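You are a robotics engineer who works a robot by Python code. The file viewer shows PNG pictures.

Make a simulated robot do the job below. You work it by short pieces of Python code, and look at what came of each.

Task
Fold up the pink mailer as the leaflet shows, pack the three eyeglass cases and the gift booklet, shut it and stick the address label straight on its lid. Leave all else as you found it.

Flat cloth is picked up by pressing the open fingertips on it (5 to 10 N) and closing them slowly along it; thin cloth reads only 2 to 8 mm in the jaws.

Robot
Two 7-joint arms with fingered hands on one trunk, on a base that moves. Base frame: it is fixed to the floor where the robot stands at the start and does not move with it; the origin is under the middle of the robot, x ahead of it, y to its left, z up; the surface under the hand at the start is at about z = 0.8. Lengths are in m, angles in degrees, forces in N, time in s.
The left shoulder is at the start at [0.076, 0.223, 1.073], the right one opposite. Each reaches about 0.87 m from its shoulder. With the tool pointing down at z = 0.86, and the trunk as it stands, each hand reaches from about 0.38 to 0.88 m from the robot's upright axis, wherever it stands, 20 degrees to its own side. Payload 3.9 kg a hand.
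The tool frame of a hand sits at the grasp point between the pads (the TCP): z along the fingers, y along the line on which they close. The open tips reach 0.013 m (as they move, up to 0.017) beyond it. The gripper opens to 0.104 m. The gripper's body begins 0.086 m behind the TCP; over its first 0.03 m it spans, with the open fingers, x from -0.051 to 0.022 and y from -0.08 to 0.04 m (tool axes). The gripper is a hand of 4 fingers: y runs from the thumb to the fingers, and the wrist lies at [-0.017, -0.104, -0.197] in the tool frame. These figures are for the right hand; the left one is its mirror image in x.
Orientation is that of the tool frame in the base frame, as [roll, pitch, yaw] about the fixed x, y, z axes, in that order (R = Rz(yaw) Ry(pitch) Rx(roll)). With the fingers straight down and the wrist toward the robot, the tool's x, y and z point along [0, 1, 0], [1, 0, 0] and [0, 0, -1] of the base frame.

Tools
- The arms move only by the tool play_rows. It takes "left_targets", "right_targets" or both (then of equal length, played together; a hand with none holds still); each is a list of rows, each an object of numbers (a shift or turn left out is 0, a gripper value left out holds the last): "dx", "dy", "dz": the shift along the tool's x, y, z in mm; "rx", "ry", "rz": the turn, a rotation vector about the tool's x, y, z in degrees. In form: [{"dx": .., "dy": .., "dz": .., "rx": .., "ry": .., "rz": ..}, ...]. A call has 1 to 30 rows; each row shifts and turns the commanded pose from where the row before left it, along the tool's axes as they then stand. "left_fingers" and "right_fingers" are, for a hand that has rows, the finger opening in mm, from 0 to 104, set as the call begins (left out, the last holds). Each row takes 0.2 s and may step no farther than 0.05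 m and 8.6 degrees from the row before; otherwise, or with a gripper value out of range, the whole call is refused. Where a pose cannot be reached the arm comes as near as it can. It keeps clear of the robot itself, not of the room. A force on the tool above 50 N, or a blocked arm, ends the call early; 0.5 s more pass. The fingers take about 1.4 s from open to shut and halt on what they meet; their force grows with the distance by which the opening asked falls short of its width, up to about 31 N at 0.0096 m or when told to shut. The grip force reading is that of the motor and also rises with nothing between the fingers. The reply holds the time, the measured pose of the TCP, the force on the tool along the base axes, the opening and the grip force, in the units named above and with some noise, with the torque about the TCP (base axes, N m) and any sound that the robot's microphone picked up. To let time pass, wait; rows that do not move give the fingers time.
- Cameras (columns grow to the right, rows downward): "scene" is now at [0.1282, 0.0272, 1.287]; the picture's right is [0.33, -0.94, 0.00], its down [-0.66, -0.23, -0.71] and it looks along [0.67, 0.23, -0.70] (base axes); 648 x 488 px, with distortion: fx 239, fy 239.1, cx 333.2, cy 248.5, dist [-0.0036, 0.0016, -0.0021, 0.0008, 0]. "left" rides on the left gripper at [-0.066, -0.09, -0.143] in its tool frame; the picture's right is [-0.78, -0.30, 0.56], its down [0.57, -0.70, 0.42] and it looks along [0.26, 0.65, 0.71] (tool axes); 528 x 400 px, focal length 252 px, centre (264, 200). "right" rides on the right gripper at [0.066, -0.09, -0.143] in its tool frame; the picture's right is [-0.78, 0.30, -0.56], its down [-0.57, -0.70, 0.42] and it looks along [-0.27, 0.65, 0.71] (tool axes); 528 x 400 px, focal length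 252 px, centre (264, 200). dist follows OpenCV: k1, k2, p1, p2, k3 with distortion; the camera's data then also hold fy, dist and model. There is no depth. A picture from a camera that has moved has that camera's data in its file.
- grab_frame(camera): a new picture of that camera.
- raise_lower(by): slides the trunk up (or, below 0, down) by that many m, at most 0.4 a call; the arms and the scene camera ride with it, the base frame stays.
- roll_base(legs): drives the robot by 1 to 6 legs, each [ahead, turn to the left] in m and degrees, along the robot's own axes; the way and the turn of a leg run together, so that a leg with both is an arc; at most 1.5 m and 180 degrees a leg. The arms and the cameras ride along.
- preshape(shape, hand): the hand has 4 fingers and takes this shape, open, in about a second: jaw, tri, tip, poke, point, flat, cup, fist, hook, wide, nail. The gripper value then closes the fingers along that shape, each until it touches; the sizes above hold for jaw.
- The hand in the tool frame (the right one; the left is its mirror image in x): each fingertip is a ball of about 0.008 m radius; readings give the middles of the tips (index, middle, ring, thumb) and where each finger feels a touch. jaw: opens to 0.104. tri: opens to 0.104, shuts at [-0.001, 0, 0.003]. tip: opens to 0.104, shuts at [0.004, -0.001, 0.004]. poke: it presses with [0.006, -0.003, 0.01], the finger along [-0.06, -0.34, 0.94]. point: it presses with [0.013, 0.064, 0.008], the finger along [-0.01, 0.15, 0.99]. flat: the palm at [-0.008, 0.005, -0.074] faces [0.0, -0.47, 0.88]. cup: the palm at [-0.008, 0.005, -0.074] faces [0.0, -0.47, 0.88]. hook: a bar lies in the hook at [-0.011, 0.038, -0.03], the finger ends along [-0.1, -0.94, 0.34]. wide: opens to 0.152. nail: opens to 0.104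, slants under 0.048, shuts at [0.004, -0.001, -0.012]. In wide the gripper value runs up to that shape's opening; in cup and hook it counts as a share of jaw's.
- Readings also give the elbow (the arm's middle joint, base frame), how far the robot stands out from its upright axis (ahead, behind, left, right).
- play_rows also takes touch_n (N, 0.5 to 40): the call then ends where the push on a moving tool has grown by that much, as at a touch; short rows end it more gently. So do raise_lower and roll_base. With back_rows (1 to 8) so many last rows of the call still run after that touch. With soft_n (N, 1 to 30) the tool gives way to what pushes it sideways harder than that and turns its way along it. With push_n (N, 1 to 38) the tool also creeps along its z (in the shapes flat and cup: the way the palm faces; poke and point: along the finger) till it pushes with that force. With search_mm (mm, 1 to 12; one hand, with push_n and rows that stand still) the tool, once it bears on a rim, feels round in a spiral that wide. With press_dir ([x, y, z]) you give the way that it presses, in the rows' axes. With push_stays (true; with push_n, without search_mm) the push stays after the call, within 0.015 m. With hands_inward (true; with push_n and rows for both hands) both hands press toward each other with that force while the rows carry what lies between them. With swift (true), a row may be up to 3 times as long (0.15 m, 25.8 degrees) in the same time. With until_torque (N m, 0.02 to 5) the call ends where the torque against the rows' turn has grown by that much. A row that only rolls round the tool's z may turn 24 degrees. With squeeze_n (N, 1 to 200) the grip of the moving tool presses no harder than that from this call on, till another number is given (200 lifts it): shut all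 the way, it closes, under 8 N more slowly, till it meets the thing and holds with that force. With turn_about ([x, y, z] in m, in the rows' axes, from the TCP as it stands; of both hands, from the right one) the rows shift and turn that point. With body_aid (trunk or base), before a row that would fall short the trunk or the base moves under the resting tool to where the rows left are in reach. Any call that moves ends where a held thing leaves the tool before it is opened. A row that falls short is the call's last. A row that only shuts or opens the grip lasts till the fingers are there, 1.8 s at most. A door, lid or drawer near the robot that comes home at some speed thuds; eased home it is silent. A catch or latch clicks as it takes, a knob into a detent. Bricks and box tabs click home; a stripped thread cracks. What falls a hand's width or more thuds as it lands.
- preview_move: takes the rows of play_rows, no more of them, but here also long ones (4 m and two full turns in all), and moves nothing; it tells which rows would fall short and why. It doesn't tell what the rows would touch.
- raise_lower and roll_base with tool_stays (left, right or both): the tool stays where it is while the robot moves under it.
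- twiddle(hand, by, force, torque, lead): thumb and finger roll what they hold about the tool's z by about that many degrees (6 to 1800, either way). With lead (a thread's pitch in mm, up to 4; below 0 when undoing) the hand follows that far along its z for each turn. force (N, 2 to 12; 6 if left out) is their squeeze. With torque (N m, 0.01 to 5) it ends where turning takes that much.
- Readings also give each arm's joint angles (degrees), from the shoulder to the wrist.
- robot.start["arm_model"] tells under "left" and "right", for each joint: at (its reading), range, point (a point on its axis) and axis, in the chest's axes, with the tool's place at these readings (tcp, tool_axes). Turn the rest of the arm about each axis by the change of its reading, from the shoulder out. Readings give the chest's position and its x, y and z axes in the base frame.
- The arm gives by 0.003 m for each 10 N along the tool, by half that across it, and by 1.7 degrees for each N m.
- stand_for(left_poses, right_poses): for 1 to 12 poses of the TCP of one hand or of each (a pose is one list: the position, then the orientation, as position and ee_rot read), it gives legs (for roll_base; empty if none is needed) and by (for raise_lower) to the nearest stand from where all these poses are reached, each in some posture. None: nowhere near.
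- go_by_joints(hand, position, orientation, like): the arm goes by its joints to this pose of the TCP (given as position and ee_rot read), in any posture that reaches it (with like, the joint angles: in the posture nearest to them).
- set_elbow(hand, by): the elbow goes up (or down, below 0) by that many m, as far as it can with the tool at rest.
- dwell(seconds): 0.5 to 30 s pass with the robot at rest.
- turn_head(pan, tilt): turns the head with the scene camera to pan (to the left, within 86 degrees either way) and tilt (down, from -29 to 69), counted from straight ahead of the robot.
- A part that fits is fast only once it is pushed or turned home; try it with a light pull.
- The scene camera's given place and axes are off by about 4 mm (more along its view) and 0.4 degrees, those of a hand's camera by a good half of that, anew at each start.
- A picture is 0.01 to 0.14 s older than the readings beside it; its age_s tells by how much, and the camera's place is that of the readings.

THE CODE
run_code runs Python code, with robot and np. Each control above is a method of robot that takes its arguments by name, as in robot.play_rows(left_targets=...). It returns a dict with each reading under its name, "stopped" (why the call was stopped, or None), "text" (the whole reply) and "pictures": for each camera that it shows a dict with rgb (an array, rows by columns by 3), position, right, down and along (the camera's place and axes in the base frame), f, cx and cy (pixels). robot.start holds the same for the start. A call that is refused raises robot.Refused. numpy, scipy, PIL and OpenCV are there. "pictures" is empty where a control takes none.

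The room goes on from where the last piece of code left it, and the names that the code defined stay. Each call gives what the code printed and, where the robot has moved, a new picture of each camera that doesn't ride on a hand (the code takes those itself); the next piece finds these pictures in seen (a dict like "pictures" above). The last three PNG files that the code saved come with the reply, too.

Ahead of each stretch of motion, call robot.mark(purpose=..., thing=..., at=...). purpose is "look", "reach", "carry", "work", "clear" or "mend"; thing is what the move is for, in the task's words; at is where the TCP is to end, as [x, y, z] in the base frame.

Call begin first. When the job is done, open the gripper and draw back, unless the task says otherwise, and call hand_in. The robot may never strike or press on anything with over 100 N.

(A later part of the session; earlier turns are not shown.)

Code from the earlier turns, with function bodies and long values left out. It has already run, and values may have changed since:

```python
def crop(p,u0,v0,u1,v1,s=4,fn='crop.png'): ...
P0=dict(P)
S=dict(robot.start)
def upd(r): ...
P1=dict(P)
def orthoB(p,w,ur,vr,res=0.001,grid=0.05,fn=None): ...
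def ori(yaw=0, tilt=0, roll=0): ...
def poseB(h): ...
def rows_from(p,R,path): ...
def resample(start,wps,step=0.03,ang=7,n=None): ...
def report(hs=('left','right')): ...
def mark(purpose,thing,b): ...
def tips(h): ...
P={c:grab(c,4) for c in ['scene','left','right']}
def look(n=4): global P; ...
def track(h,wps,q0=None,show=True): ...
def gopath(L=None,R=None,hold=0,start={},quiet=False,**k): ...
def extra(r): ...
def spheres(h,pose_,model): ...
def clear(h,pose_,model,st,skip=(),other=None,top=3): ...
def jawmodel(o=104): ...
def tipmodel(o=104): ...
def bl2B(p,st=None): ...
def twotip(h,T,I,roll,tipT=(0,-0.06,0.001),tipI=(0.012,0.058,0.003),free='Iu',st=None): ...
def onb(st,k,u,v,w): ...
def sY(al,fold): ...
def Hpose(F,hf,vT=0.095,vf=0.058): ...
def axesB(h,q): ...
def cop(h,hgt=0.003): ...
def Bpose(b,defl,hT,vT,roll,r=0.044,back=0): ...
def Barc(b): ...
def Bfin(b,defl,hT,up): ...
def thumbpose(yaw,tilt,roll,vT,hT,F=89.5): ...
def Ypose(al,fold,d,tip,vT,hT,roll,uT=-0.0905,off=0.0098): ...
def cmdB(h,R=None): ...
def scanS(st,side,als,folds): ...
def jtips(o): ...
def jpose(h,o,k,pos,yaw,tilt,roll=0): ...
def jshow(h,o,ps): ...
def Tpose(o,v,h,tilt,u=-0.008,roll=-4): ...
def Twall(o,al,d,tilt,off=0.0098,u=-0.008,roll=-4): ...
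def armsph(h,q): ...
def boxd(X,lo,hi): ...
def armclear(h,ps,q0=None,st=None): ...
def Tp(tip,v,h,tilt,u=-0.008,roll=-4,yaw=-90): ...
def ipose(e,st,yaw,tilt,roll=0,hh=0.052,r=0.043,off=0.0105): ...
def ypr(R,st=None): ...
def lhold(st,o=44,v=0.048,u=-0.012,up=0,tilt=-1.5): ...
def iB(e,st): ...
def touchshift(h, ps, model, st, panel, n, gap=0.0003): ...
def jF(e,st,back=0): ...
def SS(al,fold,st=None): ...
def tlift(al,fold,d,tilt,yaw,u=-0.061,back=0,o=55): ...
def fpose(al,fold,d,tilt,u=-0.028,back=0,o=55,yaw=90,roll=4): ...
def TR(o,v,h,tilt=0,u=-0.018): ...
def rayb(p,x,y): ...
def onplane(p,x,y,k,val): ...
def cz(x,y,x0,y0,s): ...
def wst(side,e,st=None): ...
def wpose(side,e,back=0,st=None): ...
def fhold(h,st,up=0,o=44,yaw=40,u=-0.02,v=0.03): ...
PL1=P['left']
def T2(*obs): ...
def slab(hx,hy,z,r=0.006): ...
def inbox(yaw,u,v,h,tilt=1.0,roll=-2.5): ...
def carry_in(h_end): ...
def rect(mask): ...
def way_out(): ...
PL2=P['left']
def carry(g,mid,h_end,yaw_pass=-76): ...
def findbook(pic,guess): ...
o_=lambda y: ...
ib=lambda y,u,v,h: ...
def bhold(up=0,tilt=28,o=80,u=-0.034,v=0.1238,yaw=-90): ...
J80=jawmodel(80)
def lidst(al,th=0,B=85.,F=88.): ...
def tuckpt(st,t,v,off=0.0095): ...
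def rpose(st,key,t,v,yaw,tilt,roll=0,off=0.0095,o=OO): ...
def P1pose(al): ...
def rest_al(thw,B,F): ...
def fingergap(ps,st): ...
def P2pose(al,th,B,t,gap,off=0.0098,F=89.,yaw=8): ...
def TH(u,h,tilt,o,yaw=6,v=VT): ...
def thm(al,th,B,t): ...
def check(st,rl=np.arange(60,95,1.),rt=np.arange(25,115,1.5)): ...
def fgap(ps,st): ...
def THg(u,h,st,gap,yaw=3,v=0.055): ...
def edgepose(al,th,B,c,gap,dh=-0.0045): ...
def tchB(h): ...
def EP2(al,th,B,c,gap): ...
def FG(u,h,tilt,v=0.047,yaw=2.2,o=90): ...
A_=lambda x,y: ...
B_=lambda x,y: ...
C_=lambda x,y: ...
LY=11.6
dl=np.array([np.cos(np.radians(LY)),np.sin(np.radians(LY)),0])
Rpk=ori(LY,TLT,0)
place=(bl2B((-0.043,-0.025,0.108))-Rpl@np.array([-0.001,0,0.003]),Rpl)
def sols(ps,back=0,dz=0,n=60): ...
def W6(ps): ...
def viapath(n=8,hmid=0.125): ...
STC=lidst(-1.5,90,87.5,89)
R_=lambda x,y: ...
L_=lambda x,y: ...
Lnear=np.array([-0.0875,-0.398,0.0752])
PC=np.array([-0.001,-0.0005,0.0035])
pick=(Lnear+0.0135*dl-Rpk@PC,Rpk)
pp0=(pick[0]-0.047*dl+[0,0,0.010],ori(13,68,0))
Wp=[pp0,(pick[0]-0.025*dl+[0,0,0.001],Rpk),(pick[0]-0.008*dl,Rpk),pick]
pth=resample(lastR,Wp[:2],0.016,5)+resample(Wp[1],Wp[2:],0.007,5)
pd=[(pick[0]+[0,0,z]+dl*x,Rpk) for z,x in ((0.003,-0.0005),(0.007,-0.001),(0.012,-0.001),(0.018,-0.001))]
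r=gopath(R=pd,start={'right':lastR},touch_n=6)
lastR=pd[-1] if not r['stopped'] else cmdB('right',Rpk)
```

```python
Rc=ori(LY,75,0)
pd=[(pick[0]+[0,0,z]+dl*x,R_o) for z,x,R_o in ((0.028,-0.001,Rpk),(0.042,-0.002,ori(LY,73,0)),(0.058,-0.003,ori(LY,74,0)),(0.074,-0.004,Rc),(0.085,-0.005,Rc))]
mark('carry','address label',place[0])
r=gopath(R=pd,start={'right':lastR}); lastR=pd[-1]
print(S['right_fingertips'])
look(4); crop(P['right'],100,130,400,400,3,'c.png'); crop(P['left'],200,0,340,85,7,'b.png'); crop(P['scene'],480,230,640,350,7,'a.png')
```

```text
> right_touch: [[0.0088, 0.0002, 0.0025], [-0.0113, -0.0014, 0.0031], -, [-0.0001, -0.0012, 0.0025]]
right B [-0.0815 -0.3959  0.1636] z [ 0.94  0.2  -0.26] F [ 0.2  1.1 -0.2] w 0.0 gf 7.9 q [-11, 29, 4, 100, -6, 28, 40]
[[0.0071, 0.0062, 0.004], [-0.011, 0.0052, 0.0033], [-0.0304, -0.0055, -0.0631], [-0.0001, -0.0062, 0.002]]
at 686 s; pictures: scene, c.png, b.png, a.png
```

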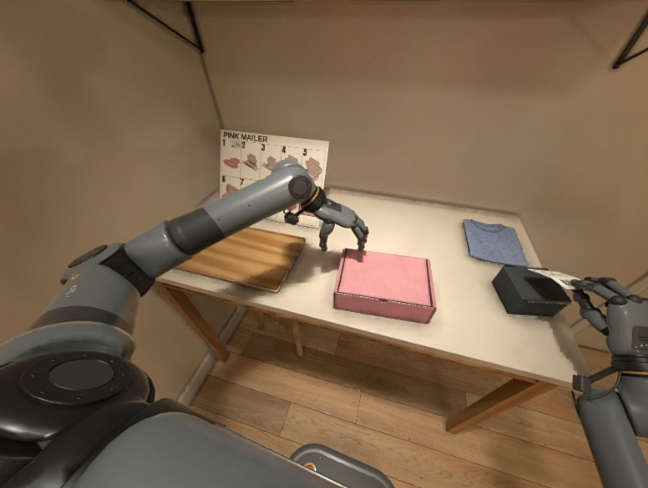

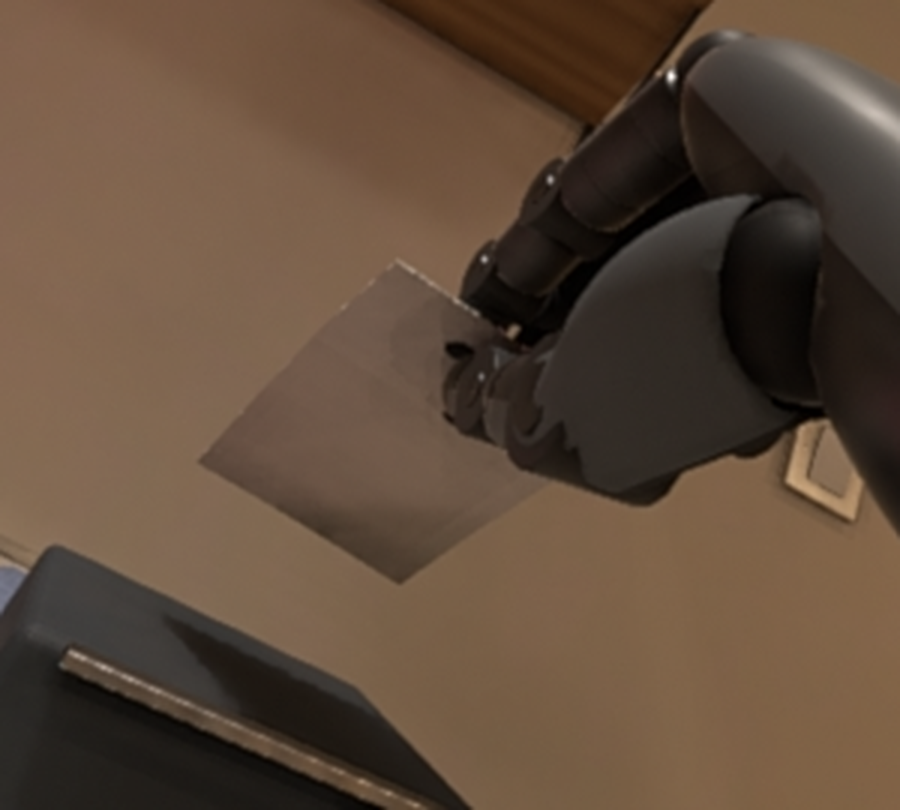

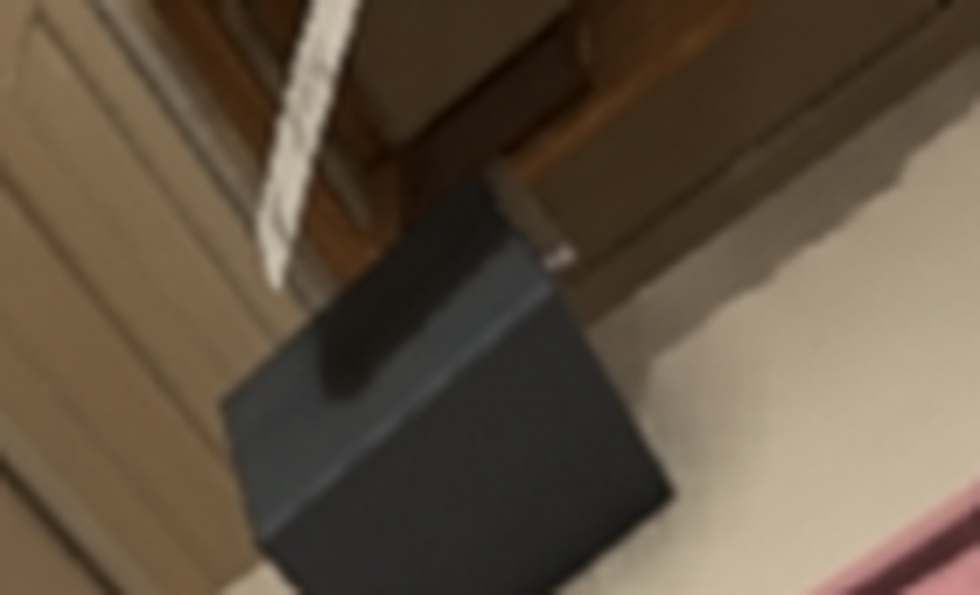

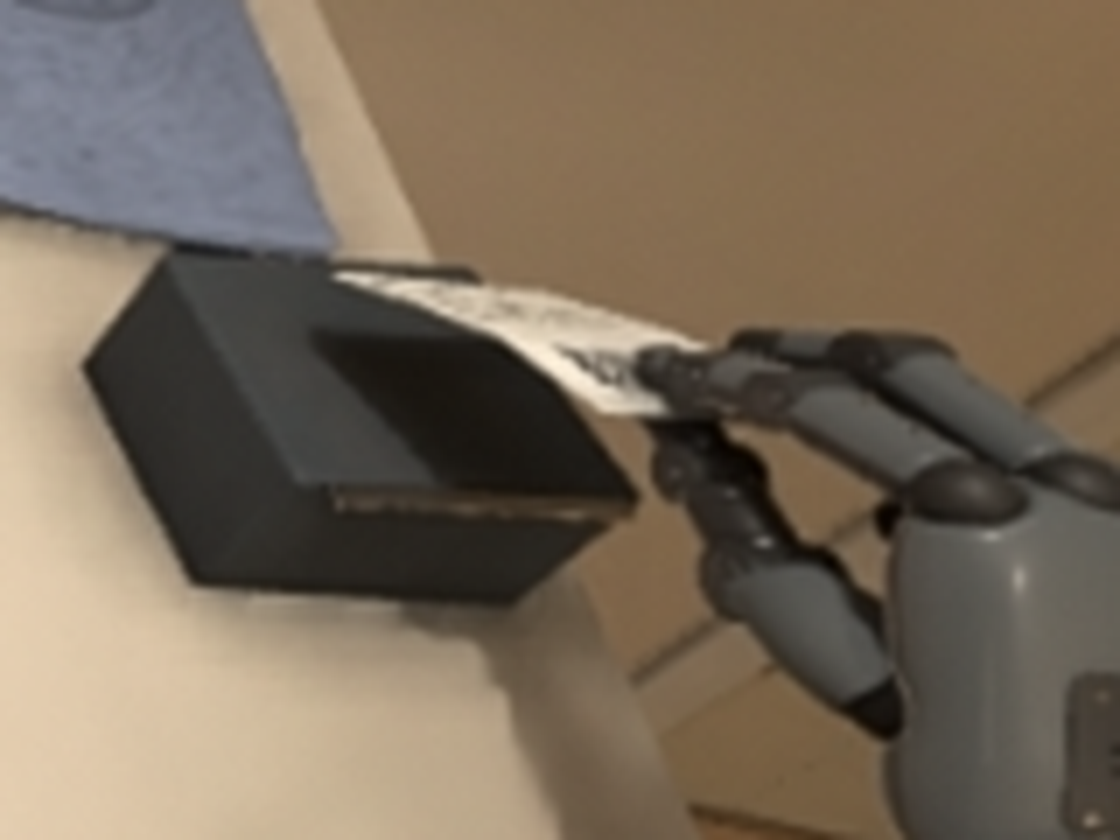

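```python
Pa={k:v for k,v in P.items()}
r_c=lambda x,y:(Pa['right'],*cz(x,y,100,130,3)); l_c=lambda x,y:(Pa['left'],*cz(x,y,200,0,7)); s_c=lambda x,y:(Pa['scene'],*cz(x,y,480,230,7))
fl=T2(r_c(198,461),l_c(275,295),s_c(328,274)); fr=T2(r_c(401,585),l_c(255,218)); nl=T2(r_c(397,260),s_c(592,414))
pR_,RR_=poseB('right')
for k_,x in (('fl',fl),('fr',fr),('nl',nl)): print(k_,np.round(RR_.T@(x-pR_),4))
print(np.linalg.norm(fl-fr),np.degrees(np.arctan2(*(fl-fr)[[0,1]]*[-1,1])))
LT_=dict(fl=RR_.T@(fl-pR_),fr=RR_.T@(fr-pR_),nl=RR_.T@(nl-pR_))
hv=(np.array([-0.118,-0.025,0.152]),ori(5,77,0))
Wc=[(np.array([-0.09,-0.30,0.165]),ori(10,76,0)),(np.array([-0.105,-0.16,0.162]),ori(7,77,0)),hv]
pth=resample(lastR,Wc,0.025,5); print(len(pth))
print(robot.preview_move(right_targets=rows_from(*lastR,pth+[(hv[0]+[0,0,-0.05],hv[1])]))['text'].split('\n')[0])
q=track('right',Wc)
print([clear('right',ps,jawmodel(0),STC,other=spheres('left',poseB('left'),J80)[:2],top=2) for ps in pth[-3:]])
```

```text
[-0.0008 -0.3408  0.114 ] [[-2.1, 0.6], [-0.3, -0.2], [0.7, 0.0]]
[ 0.0124 -0.417   0.1116] [[-0.0, 0.0], [0.0, -0.1]]
[-0.0983 -0.3602  0.1659] [[-3.9, 0.5], [1.7, -0.0]]
fl [ 0.0366 -0.0248  0.1003]
fr [-0.0407 -0.0273  0.0979]
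nl [ 0.0385 -0.0004 -0.0091]
0.0773759092146706 9.869864918278784
15
every row is in reach
[-0.09  -0.3    0.165] [-15, 16, -3, 111, -12, 20, 30] marg 33 err 0.0 0.0 elbow [-0.64 -0.29  0.08] wrist [-0.3  -0.35  0.11]
[-0.105 -0.16   0.162] [-21, -3, -20, 118, -10, 15, 1] marg 20 err 0.0 0.0 elbow [-0.66 -0.19  0.08] wrist [-0.32 -0.2   0.1 ]
[-0.118 -0.025  0.152] [-25, -11, -39, 117, 22, 17, -48] marg 11 err 0.0 0.0 elbow [-0.67 -0.13  0.09] wrist [-0.33 -0.06  0.09]
[[('thumb-F', 49), ('thumb-tuck', 55)], [('thumb-F', 47), ('thumb-tuck', 53)], [('thumb-F', 45), ('thumb-tuck', 51)]]
at 686 s; pictures: scene
```

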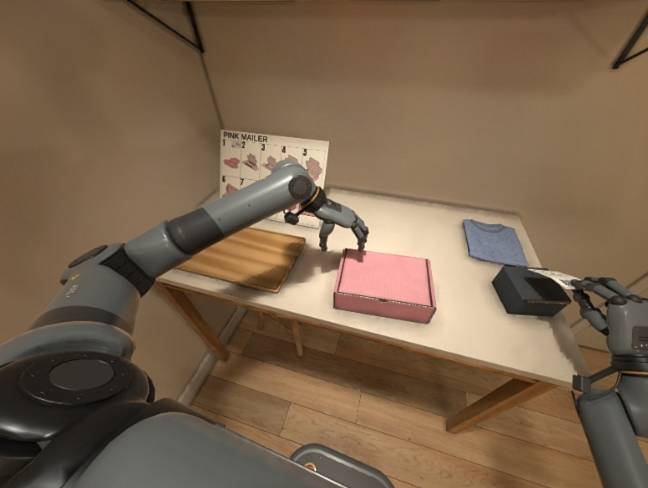

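```python
import inspect
print(len(pth))
for p,R in pth: print(np.round(p,4))
print(lastR[0], poseB('right')[0], poseB('left')[0])
print(LT_)
```

```text
15
[-0.0844 -0.3712  0.1626]
[-0.0864 -0.3464  0.1634]
[-0.0883 -0.3216  0.1643]
[-0.0903 -0.2968  0.1649]
[-0.093  -0.2721  0.1644]
[-0.0956 -0.2474  0.1639]
[-0.0983 -0.2226  0.1633]
[-0.1009 -0.1979  0.1628]
[-0.1036 -0.1732  0.1623]
[-0.1061 -0.1485  0.1611]
[-0.1085 -0.1238  0.1593]
[-0.1109 -0.0991  0.1575]
[-0.1132 -0.0744  0.1557]
[-0.1156 -0.0497  0.1538]
[-0.118 -0.025  0.152]
[-0.08248405 -0.39594952  0.16175709] [-0.08154538 -0.39590663  0.1636    ] [-0.06389022  0.12199563  0.1334    ]
{'fl': array([ 0.03657154, -0.02478396,  0.10031707]), 'fr': array([-0.04072499, -0.0272963 ,  0.09787449]), 'nl': array([ 0.0384701 , -0.00037276, -0.00914574])}
at 686 s; pictures: none, as the robot has not moved
```

```python
mark('carry','address label',hv[0])
r=gopath(R=pth,start={'right':lastR})
lastR=hv
look(4)
print(P.keys())
from PIL import Image
for c in P: Image.fromarray(P[c]['rgb']).resize((P[c]['rgb'].shape[1]*2,P[c]['rgb'].shape[0]*2),Image.LANCZOS).save(f'{c}.png')
```

```text
> right_touch: [[0.0078, 0.0007, 0.0033], [-0.0108, -0.001, 0.003], -, [-0.001, -0.0002, 0.0028]]
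right B [-0.1193 -0.0239  0.1538] z [ 0.97  0.09 -0.23] F [-0.2 -0.4  0.2] w 0.0 gf 8.0 q [-10, 14, -42, 126, 80, 31, -88]
dict_keys(['scene', 'left', 'right'])
at 691 s; pictures: scene, scene.png, left.png, right.png
```

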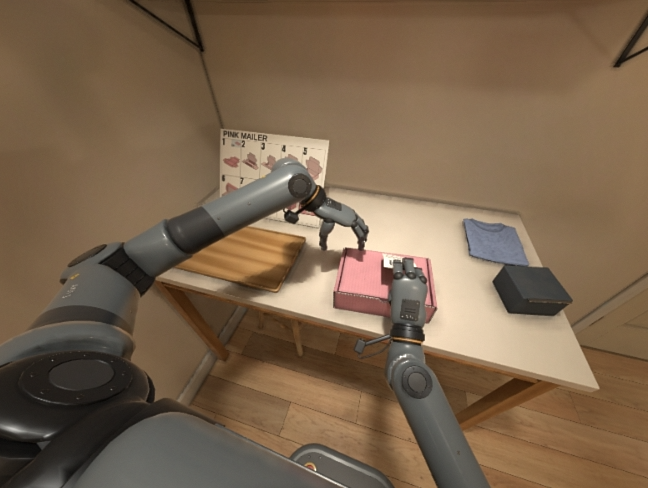

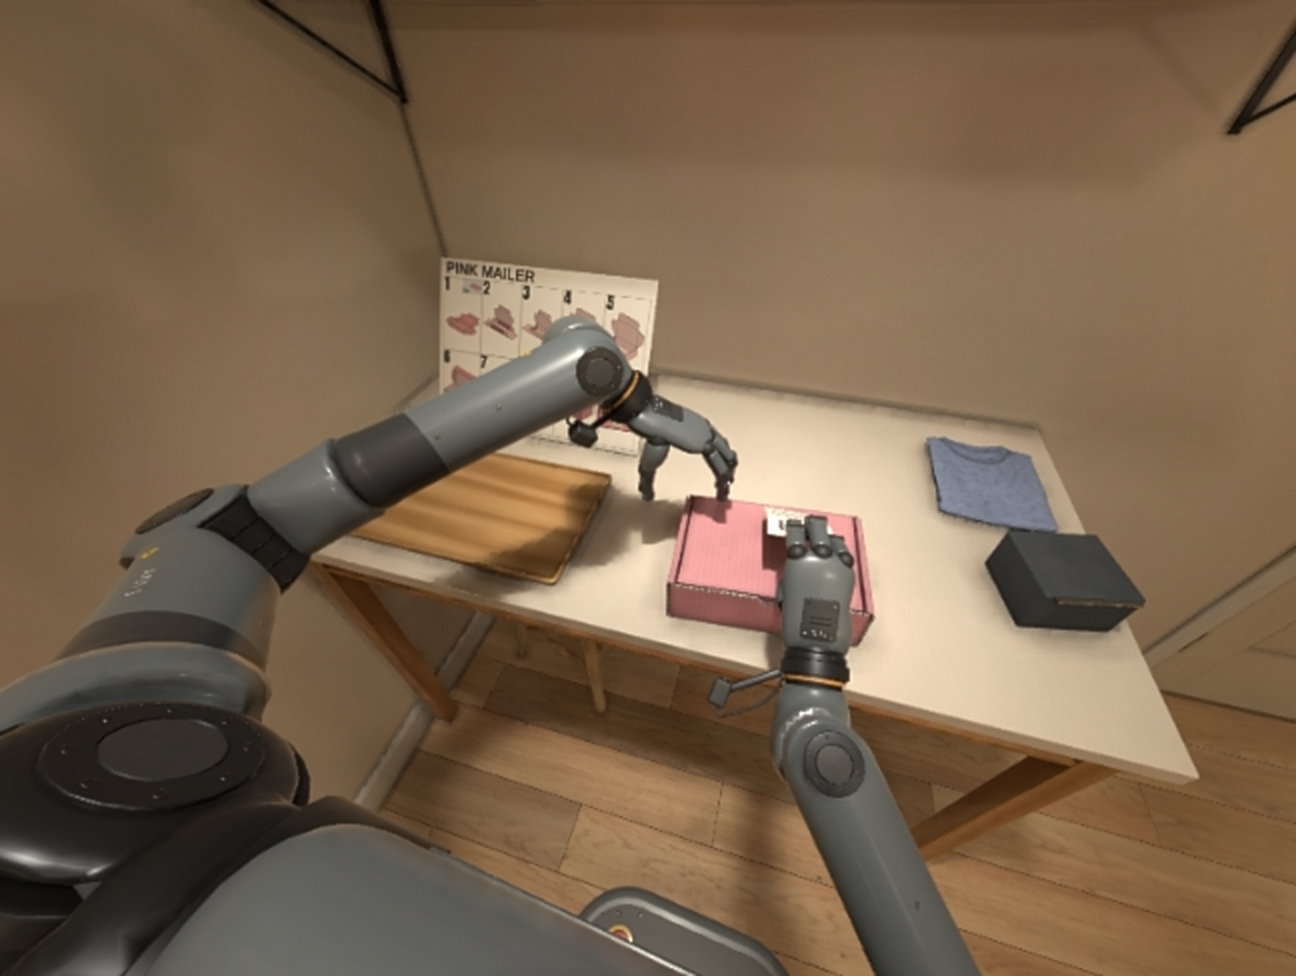

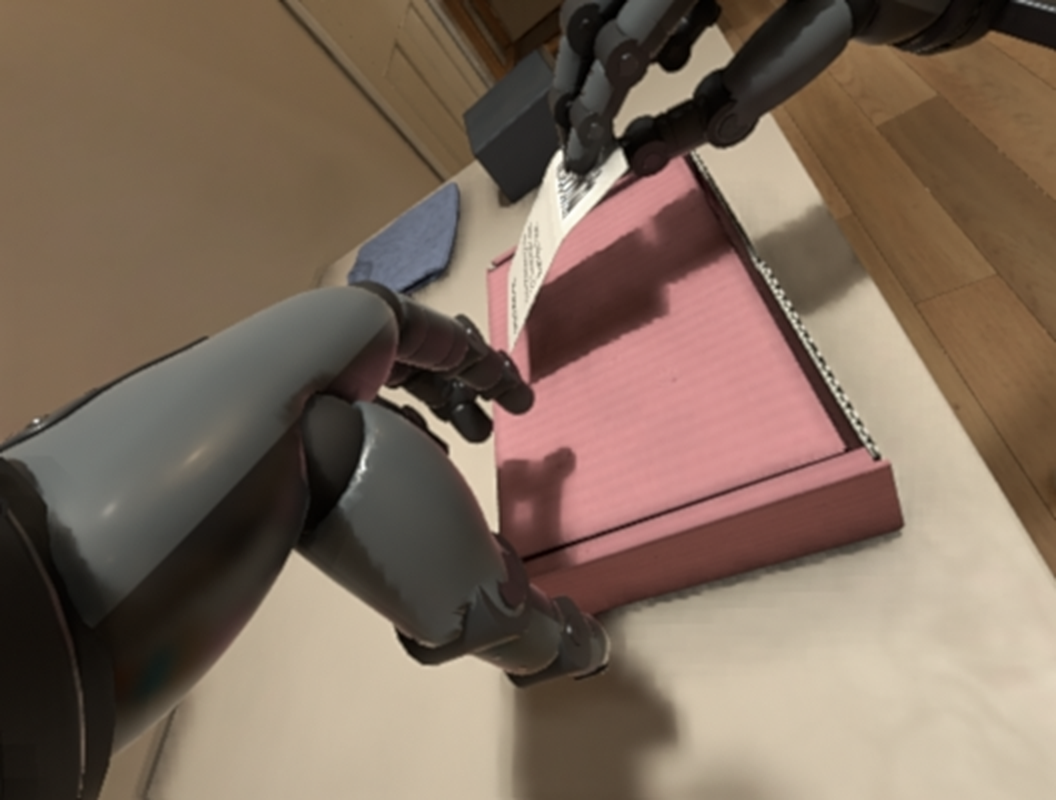

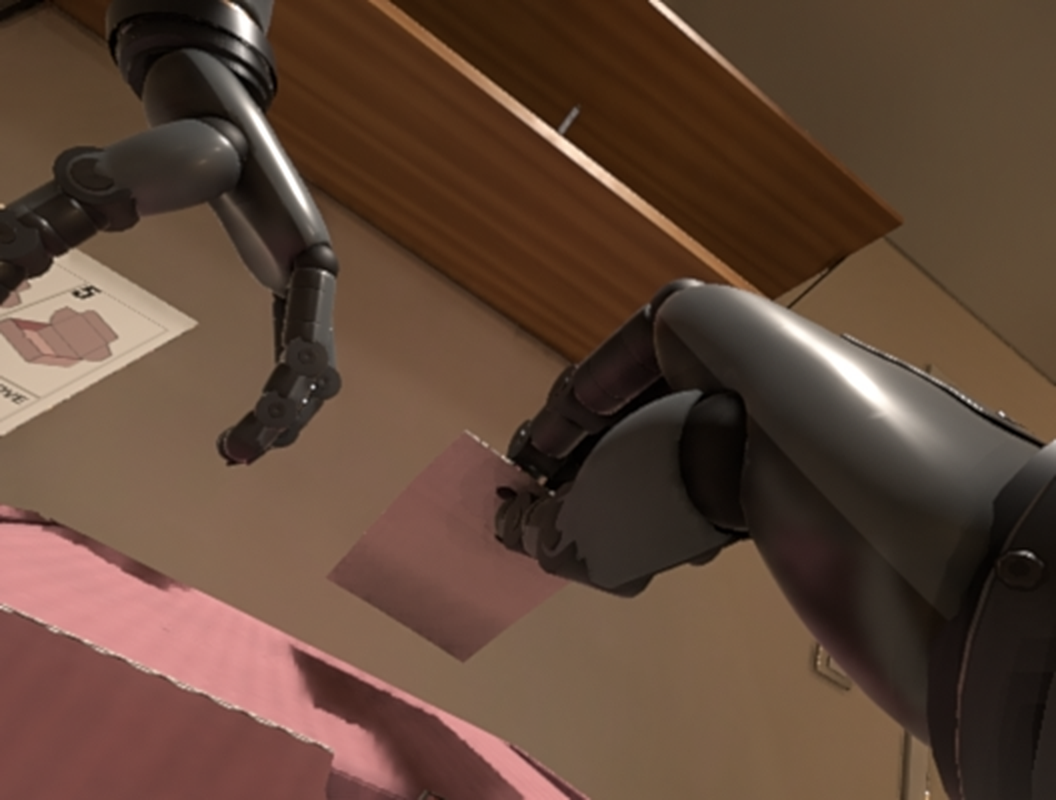

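```python
PA={c:P[c] for c in P}
crop(P['left'],235,55,335,195,7,'a.png')
crop(P['right'],150,200,300,340,7,'b.png')
crop(P['scene'],370,240,435,290,14,'c.png')
```

```text
at 691 s; pictures: a.png, b.png, c.png
```

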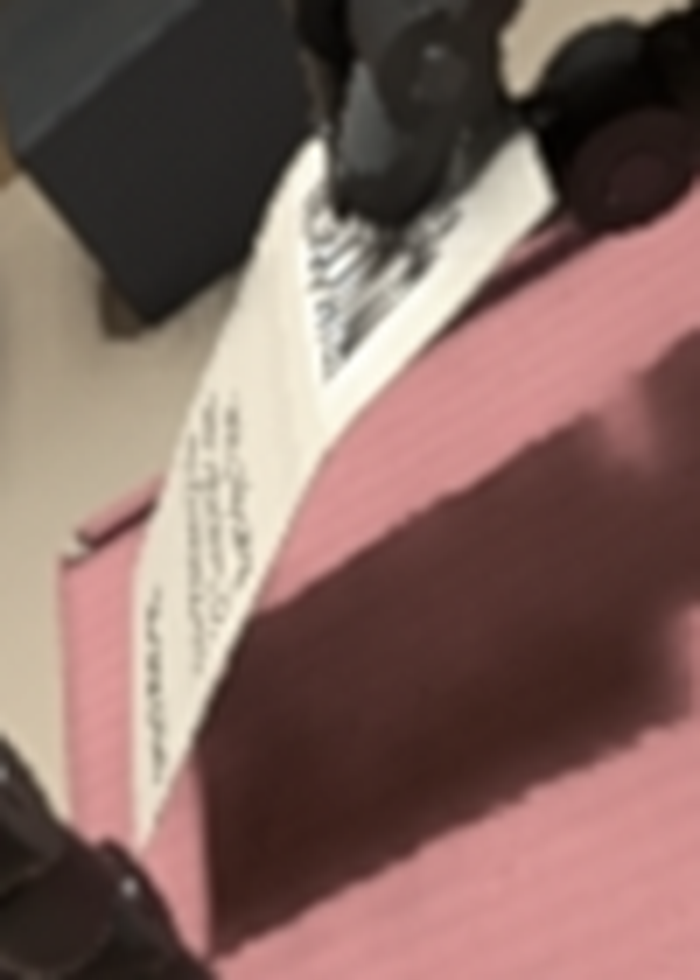

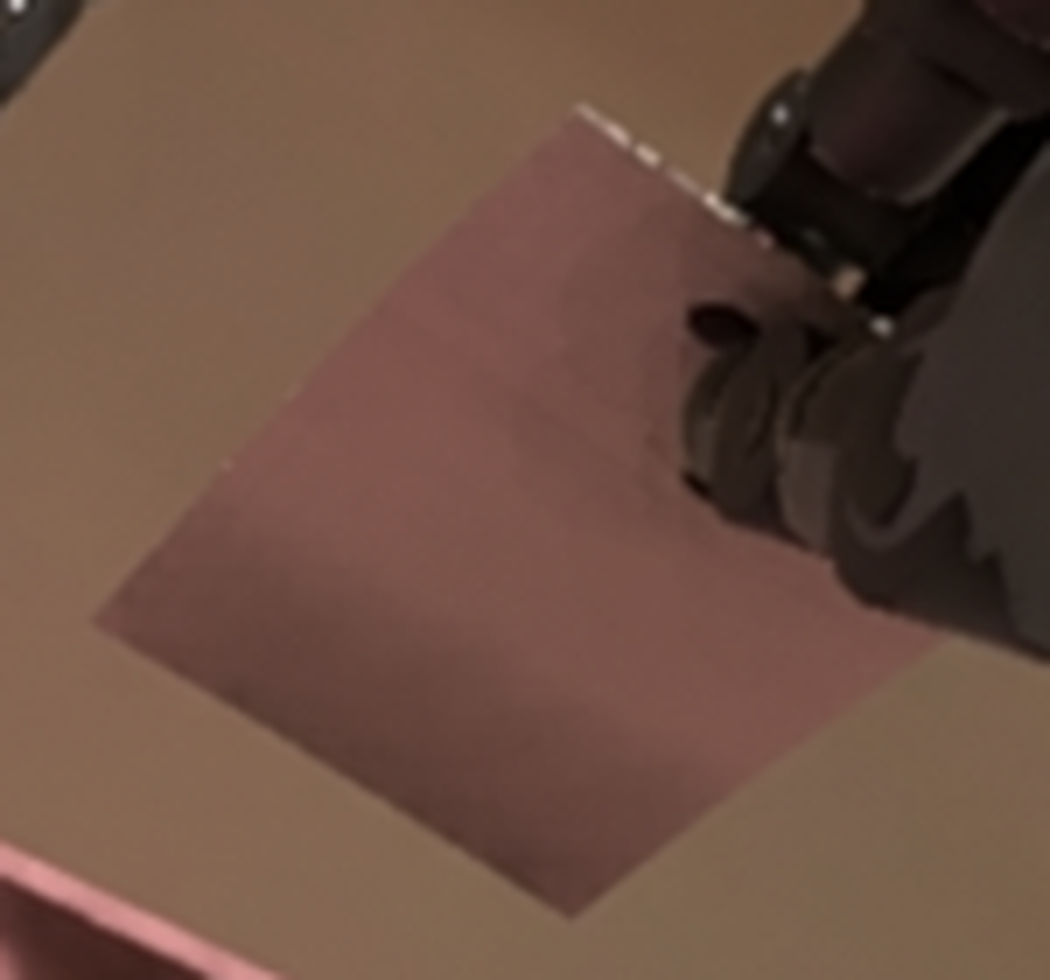

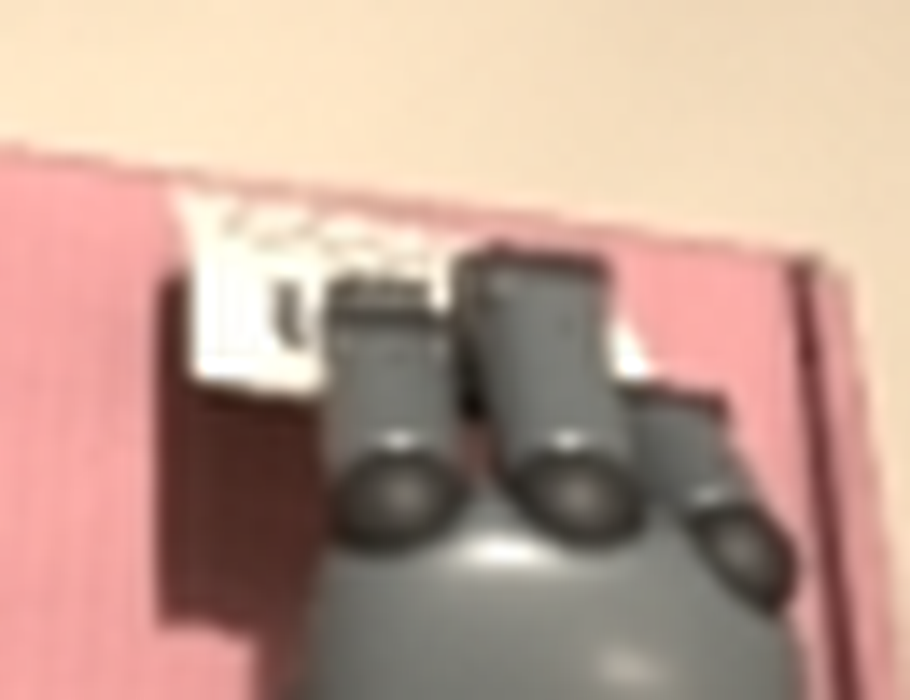

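```python
A=lambda x,y:(PA['left'],*cz(x,y,235,55,7))
Bq=lambda x,y:(PA['right'],*cz(x,y,150,200,7))
C=lambda x,y:(PA['scene'],*cz(x,y,370,240,14))
fl=T2(A(137,866),Bq(91,620)); fr=T2(A(135,570),Bq(570,920)); nl=T2(A(557,200),Bq(580,105))
print('fl',fl,'fr',fr,'nl',nl)
print(T2(A(137,866),C(168,190)),T2(A(557,200),C(195,380)))
print('hinge', T2(A(325,455),Bq(385,300)))
import numpy as np
fl=np.array(fl[0] if isinstance(fl,tuple) else fl);fr=np.array(fr[0] if isinstance(fr,tuple) else fr);nl=np.array(nl[0] if isinstance(nl,tuple) else nl)
print('far edge heading',np.degrees(np.arctan2(*(fl-fr)[[1,0]]))-90,np.linalg.norm(fl-fr))
print('left edge heading',np.degrees(np.arctan2(*(fl-nl)[[1,0]])),np.linalg.norm(fl-nl))
orthoB(PA['left'],0.075,(-0.2,0.05),(-0.17,0.17),0.0004,grid=0.05,fn='a.png')
orthoB(PA['scene'],0.075,(-0.2,0.05),(-0.17,0.17),0.0004,grid=0.05,fn='b.png')
```

```text
[-0.0345  0.0193  0.1044] [[-0.2, -0.5], [-0.7, 0.2]]
[-0.0305 -0.0559  0.1003] [[-0.1, -0.2], [-0.2, 0.1]]
[-0.1332  0.0104  0.1588] [[-0.0, -0.1], [-0.1, 0.0]]
fl [-0.03447568  0.01925628  0.10440964] fr [-0.03047517 -0.05588593  0.10029316] nl [-0.13315071  0.01040124  0.15882599]
[-0.0343  0.0191  0.1032] [[0.4, 0.0], [0.0, -0.1]]
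[-0.1332  0.0105  0.1587] [[0.2, -0.0], [0.0, -0.1]]
[-0.03432071  0.01914894  0.10319286] [-0.13323615  0.01045245  0.1586887 ]
[-0.0945  0.0123  0.1447] [[0.4, 1.6], [1.8, -0.8]]
hinge [-0.09453131  0.01232844  0.14473634]
far edge heading 3.047504680132363 0.07536114482448311
left edge heading 5.127954884979904 0.11303235455392296
at 691 s; pictures: a.png, b.png
```

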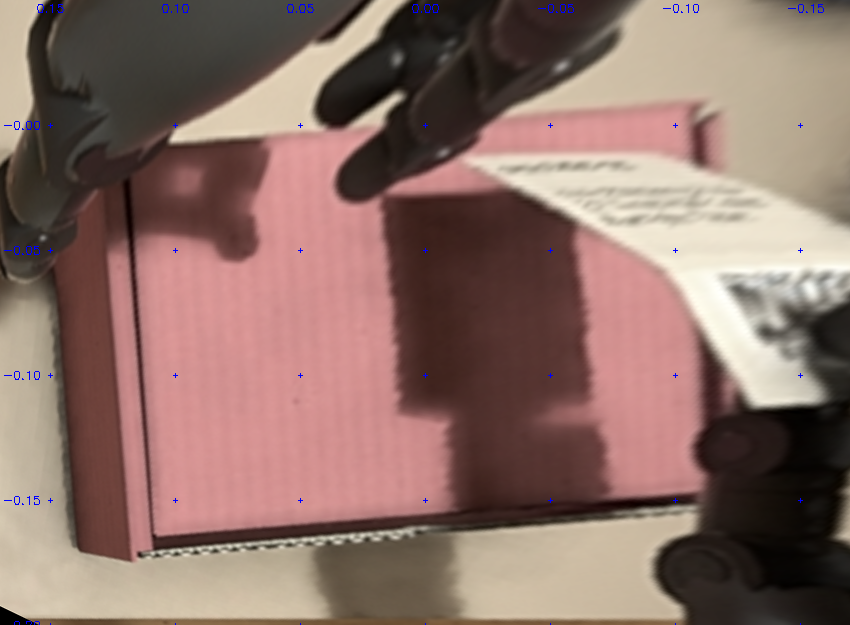

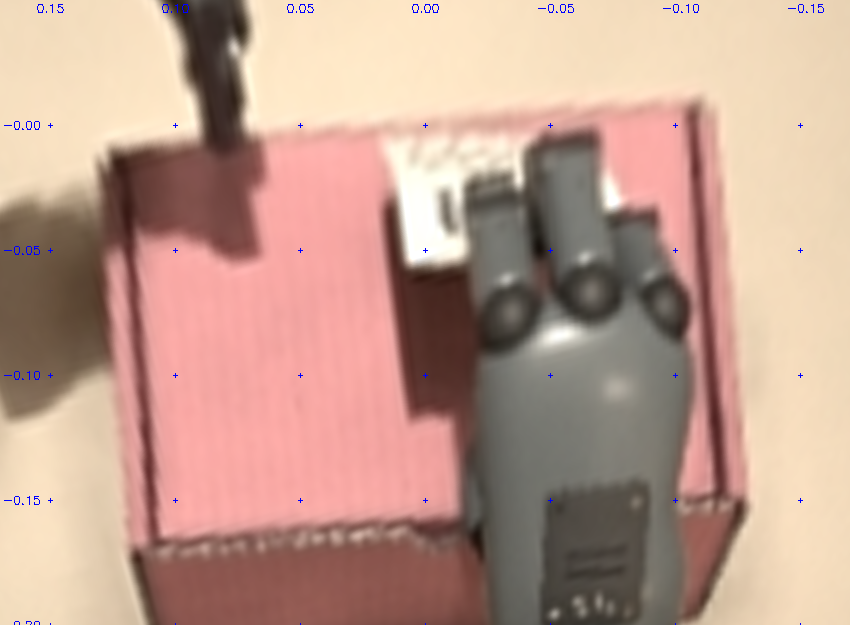

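```python
import os,glob
print(sorted(glob.glob('*.png')))
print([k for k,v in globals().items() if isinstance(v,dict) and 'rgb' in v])
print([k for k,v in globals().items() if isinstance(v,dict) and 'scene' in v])
m=jawmodel(0)
for u,v,h,t in [(-0.1045,-0.0235,0.128,77),(-0.115,-0.0245,0.108,75),(-0.115,-0.0245,0.108,70),(-0.116,-0.0245,0.104,70),(-0.116,-0.0245,0.104,65),(-0.115,-0.003,0.108,75)]:
    po=(np.array([u,v,h]),ori(4.8,t,0))
    print((u,v,h,t),clear('right',po,m,STC))
    path=resample(lastR,[po],0.02,5)
    rows=rows_from(*cmdB('right',lastR[1])[:2],path) if False else rows_from(lastR[0],lastR[1],path)
    try:
        print('   ',robot.preview_move(right_targets=rows)['text'][:300])
    except Exception as e: print('   ',e)
```

```text
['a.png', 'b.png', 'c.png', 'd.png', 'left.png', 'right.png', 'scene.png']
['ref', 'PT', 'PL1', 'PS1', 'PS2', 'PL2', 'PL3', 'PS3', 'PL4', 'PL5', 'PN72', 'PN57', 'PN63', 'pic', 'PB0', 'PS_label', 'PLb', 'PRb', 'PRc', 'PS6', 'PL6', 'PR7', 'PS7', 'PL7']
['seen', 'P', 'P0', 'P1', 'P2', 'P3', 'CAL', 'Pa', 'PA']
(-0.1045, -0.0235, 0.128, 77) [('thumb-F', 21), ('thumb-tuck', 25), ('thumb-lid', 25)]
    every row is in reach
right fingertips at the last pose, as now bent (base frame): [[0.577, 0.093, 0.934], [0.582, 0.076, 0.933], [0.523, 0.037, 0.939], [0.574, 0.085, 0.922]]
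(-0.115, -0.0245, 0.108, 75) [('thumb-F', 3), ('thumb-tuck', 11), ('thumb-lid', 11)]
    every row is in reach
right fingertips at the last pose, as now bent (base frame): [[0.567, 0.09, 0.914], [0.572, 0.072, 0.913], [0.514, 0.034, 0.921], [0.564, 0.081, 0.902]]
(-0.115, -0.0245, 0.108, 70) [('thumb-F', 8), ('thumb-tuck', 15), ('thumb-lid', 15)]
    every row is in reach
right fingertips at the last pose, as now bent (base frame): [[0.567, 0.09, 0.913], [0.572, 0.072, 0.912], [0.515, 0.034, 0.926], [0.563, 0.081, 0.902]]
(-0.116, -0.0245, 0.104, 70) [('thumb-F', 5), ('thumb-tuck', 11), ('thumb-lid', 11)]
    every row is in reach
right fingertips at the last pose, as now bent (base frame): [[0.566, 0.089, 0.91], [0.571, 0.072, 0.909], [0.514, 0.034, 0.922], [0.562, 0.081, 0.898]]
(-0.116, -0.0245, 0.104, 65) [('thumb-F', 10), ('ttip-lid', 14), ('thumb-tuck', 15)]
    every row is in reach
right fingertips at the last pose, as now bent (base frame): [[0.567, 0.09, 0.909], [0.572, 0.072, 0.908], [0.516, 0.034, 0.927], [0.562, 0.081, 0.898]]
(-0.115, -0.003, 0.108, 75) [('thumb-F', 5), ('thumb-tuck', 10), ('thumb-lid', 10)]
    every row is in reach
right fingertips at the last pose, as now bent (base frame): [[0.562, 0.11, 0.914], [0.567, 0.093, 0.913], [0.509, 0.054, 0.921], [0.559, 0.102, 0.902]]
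at 691 s; pictures: scene
```

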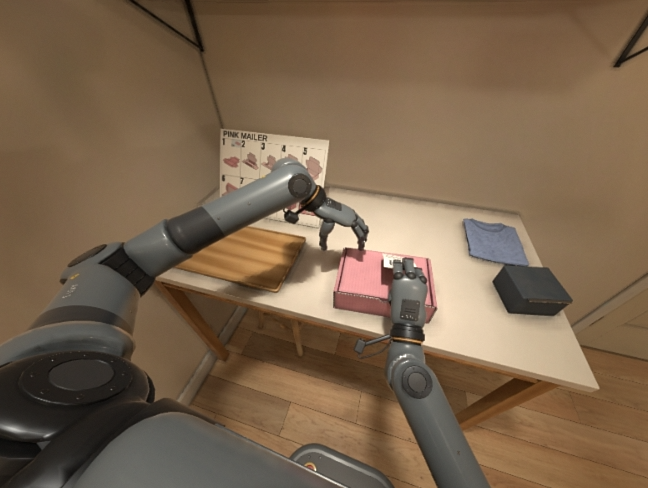

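```python
names=['ref','PT','PL1','PL2','PL3','PL4','PL5','PN72','PN57','PN63','PB0','PLb','PRb','PRc','PL6','PR7']
from PIL import ImageDraw
W=Image.new('RGB',(4*330,5*250))
ims=[(n,globals()[n]) for n in names]+[('P0'+c,P0[c]) for c in P0 if c!='scene']+[('P1'+c,P1[c]) for c in P1 if c!='scene']
for i,(n,p) in enumerate(ims[:20]):
    im=Image.fromarray(p['rgb'].astype(np.uint8)).resize((330,250)); ImageDraw.Draw(im).text((3,3),n,fill=(0,255,0)); W.paste(im,((i%4)*330,(i//4)*250))
W.save('a.png')
```

```text
at 691 s; pictures: a.png
```

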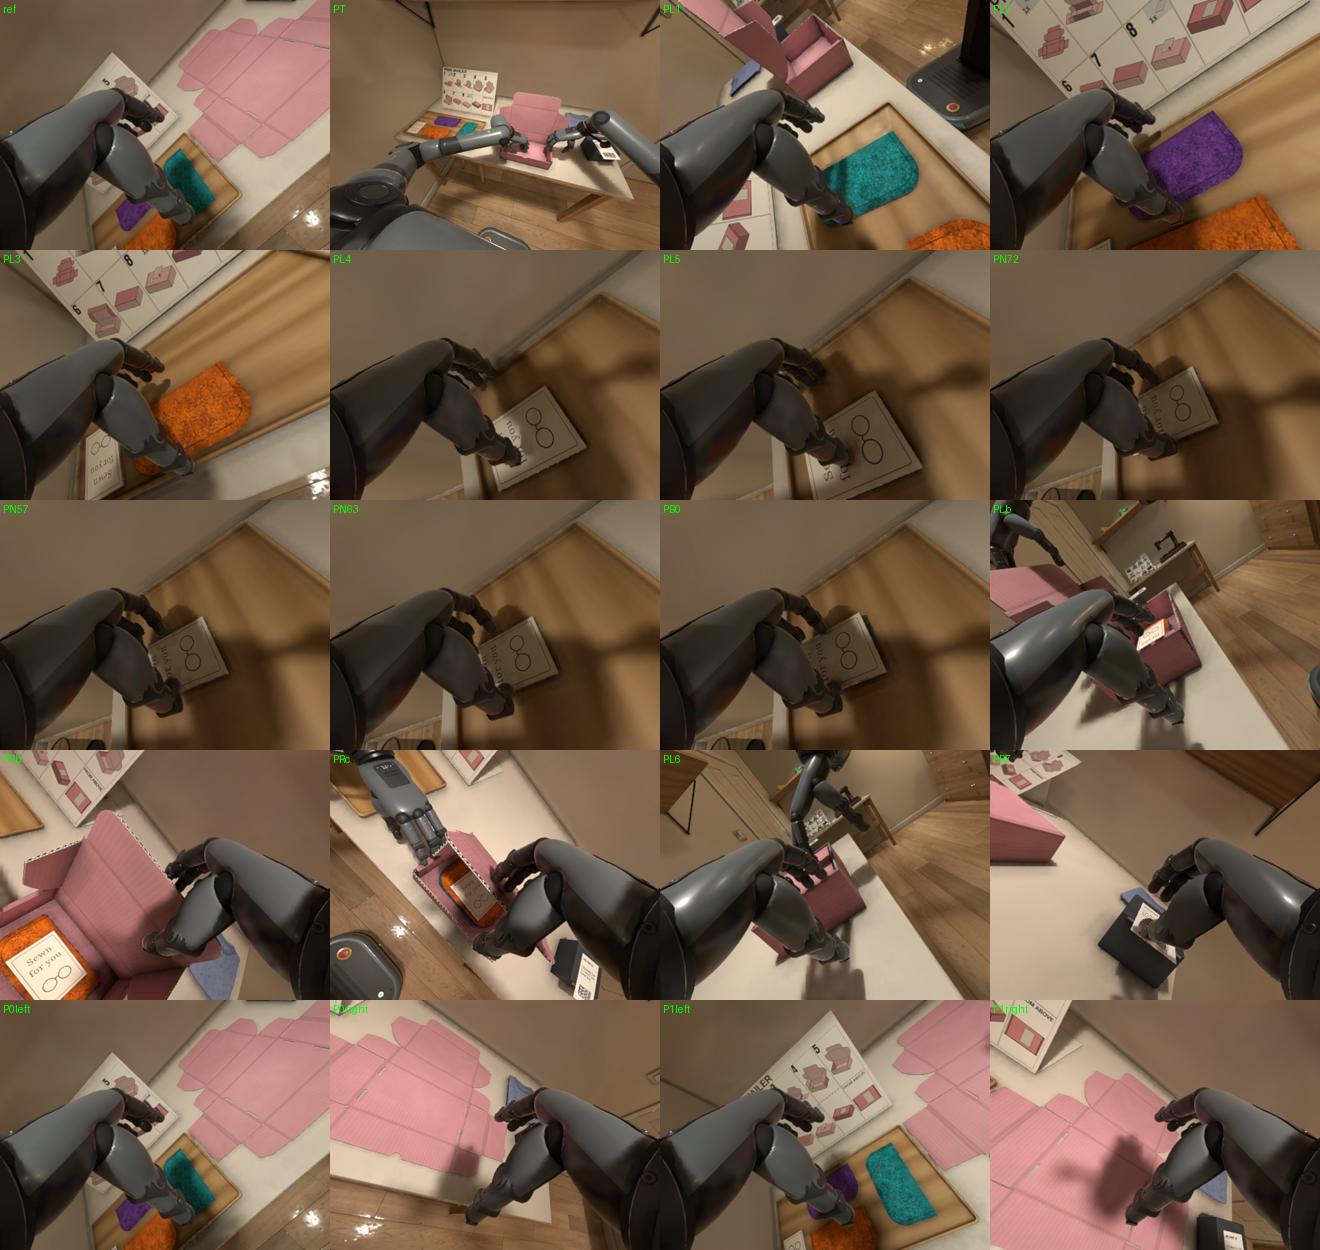

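```python
crop(P1['right'],0,0,140,130,7,'a.png')
crop(PL2,180,0,480,130,4,'b.png')
crop(PL1,40,280,200,400,6,'c.png')
```

```text
at 691 s; pictures: a.png, b.png, c.png
```

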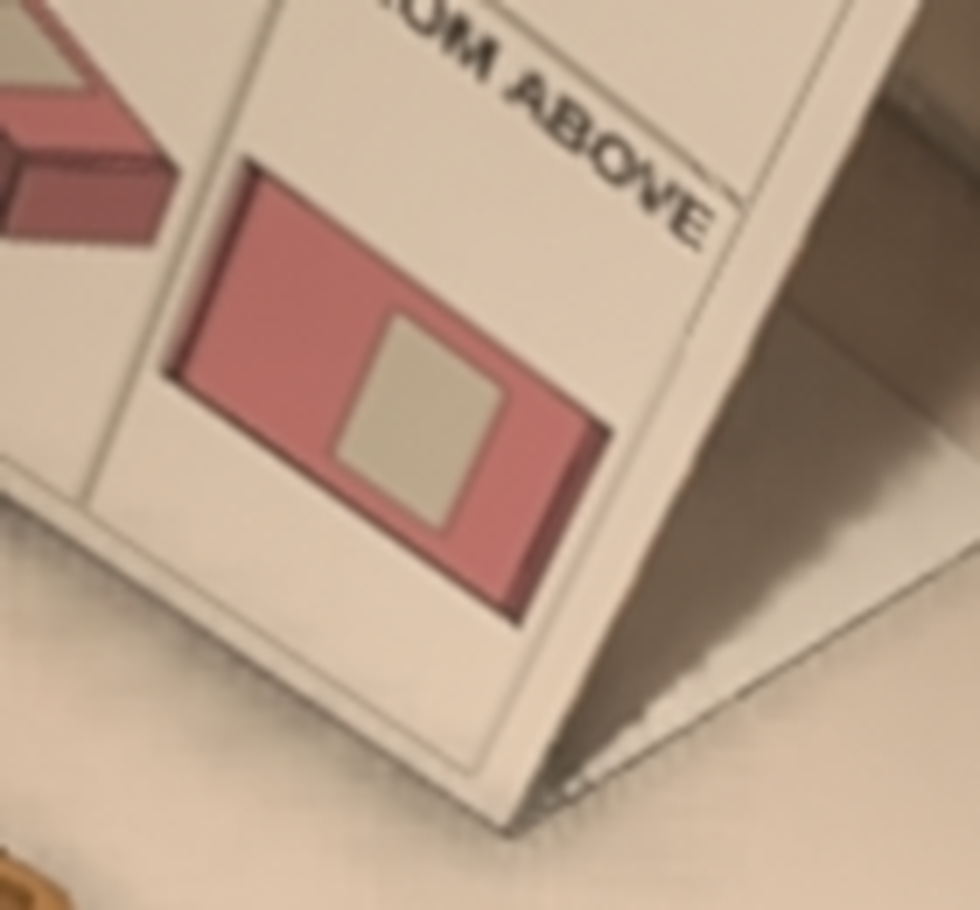

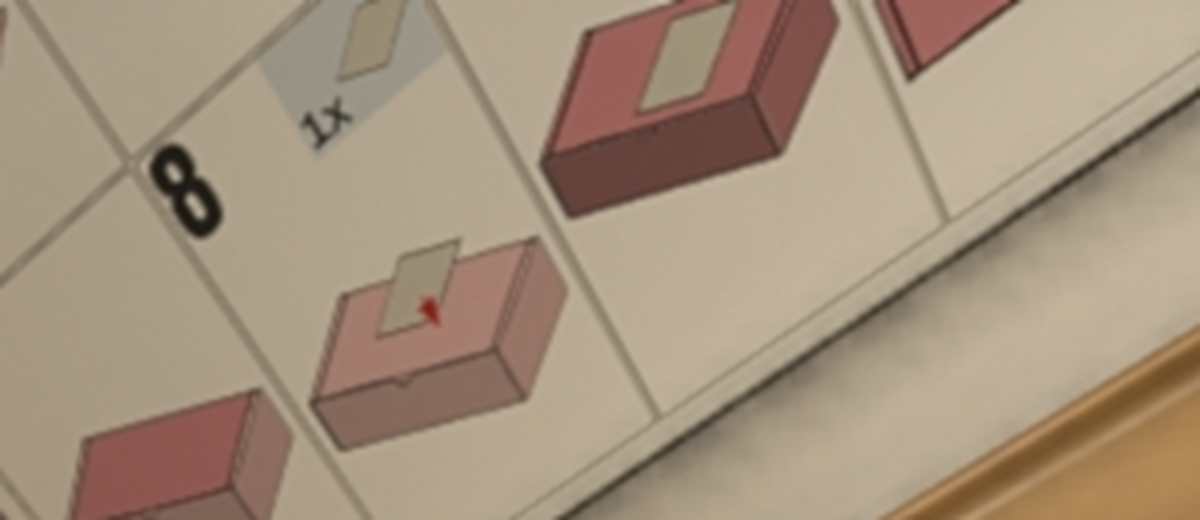

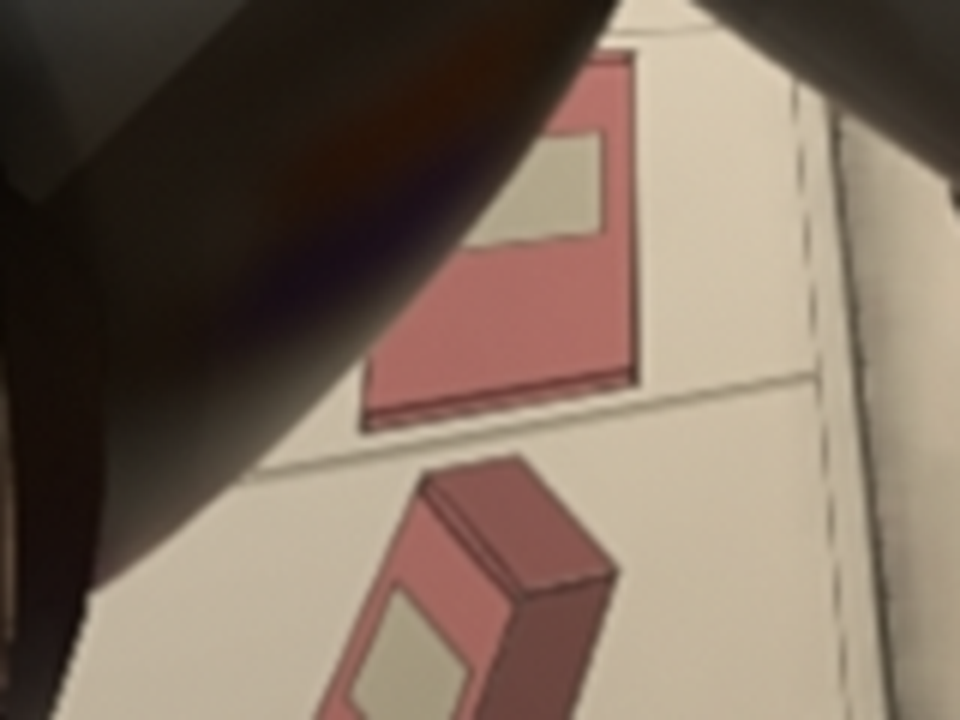

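```python
p1=(np.array([-0.1040,-0.0232,0.128]),ori(5.2,77,0))
p2=(np.array([-0.1172,-0.0246,0.105]),ori(5.2,68,0))
print(clear('right',p2,jawmodel(0),STC))
path=resample(lastR,[p1],0.008,3)+resample(p1,[p2],0.005,2)
print(len(path))
mark('carry','address label',p2[0])
r=gopath(R=path,start={'right':lastR})
lastR=p2
look(4)
crop(P['left'],225,55,385,215,6,'a.png')
crop(P['right'],100,160,340,400,4,'b.png')
crop(P['scene'],325,235,445,325,8,'c.png')
```

```text
[('thumb-F', 8), ('thumb-tuck', 14), ('thumb-lid', 14)]
10
  > right_touch: [[0.0075, -0.0001, 0.0025], [-0.0107, -0.0006, 0.003], -, [0.0003, -0.0007, 0.0029]]
right B [-0.1173 -0.0242  0.1072] z [ 0.92  0.09 -0.38] F [ 0.2 -0.  -1. ] w 0.0 gf 8.3 q [-11, 13, -40, 124, 94, 29, -99]
at 694 s; pictures: scene, a.png, b.png, c.png
```

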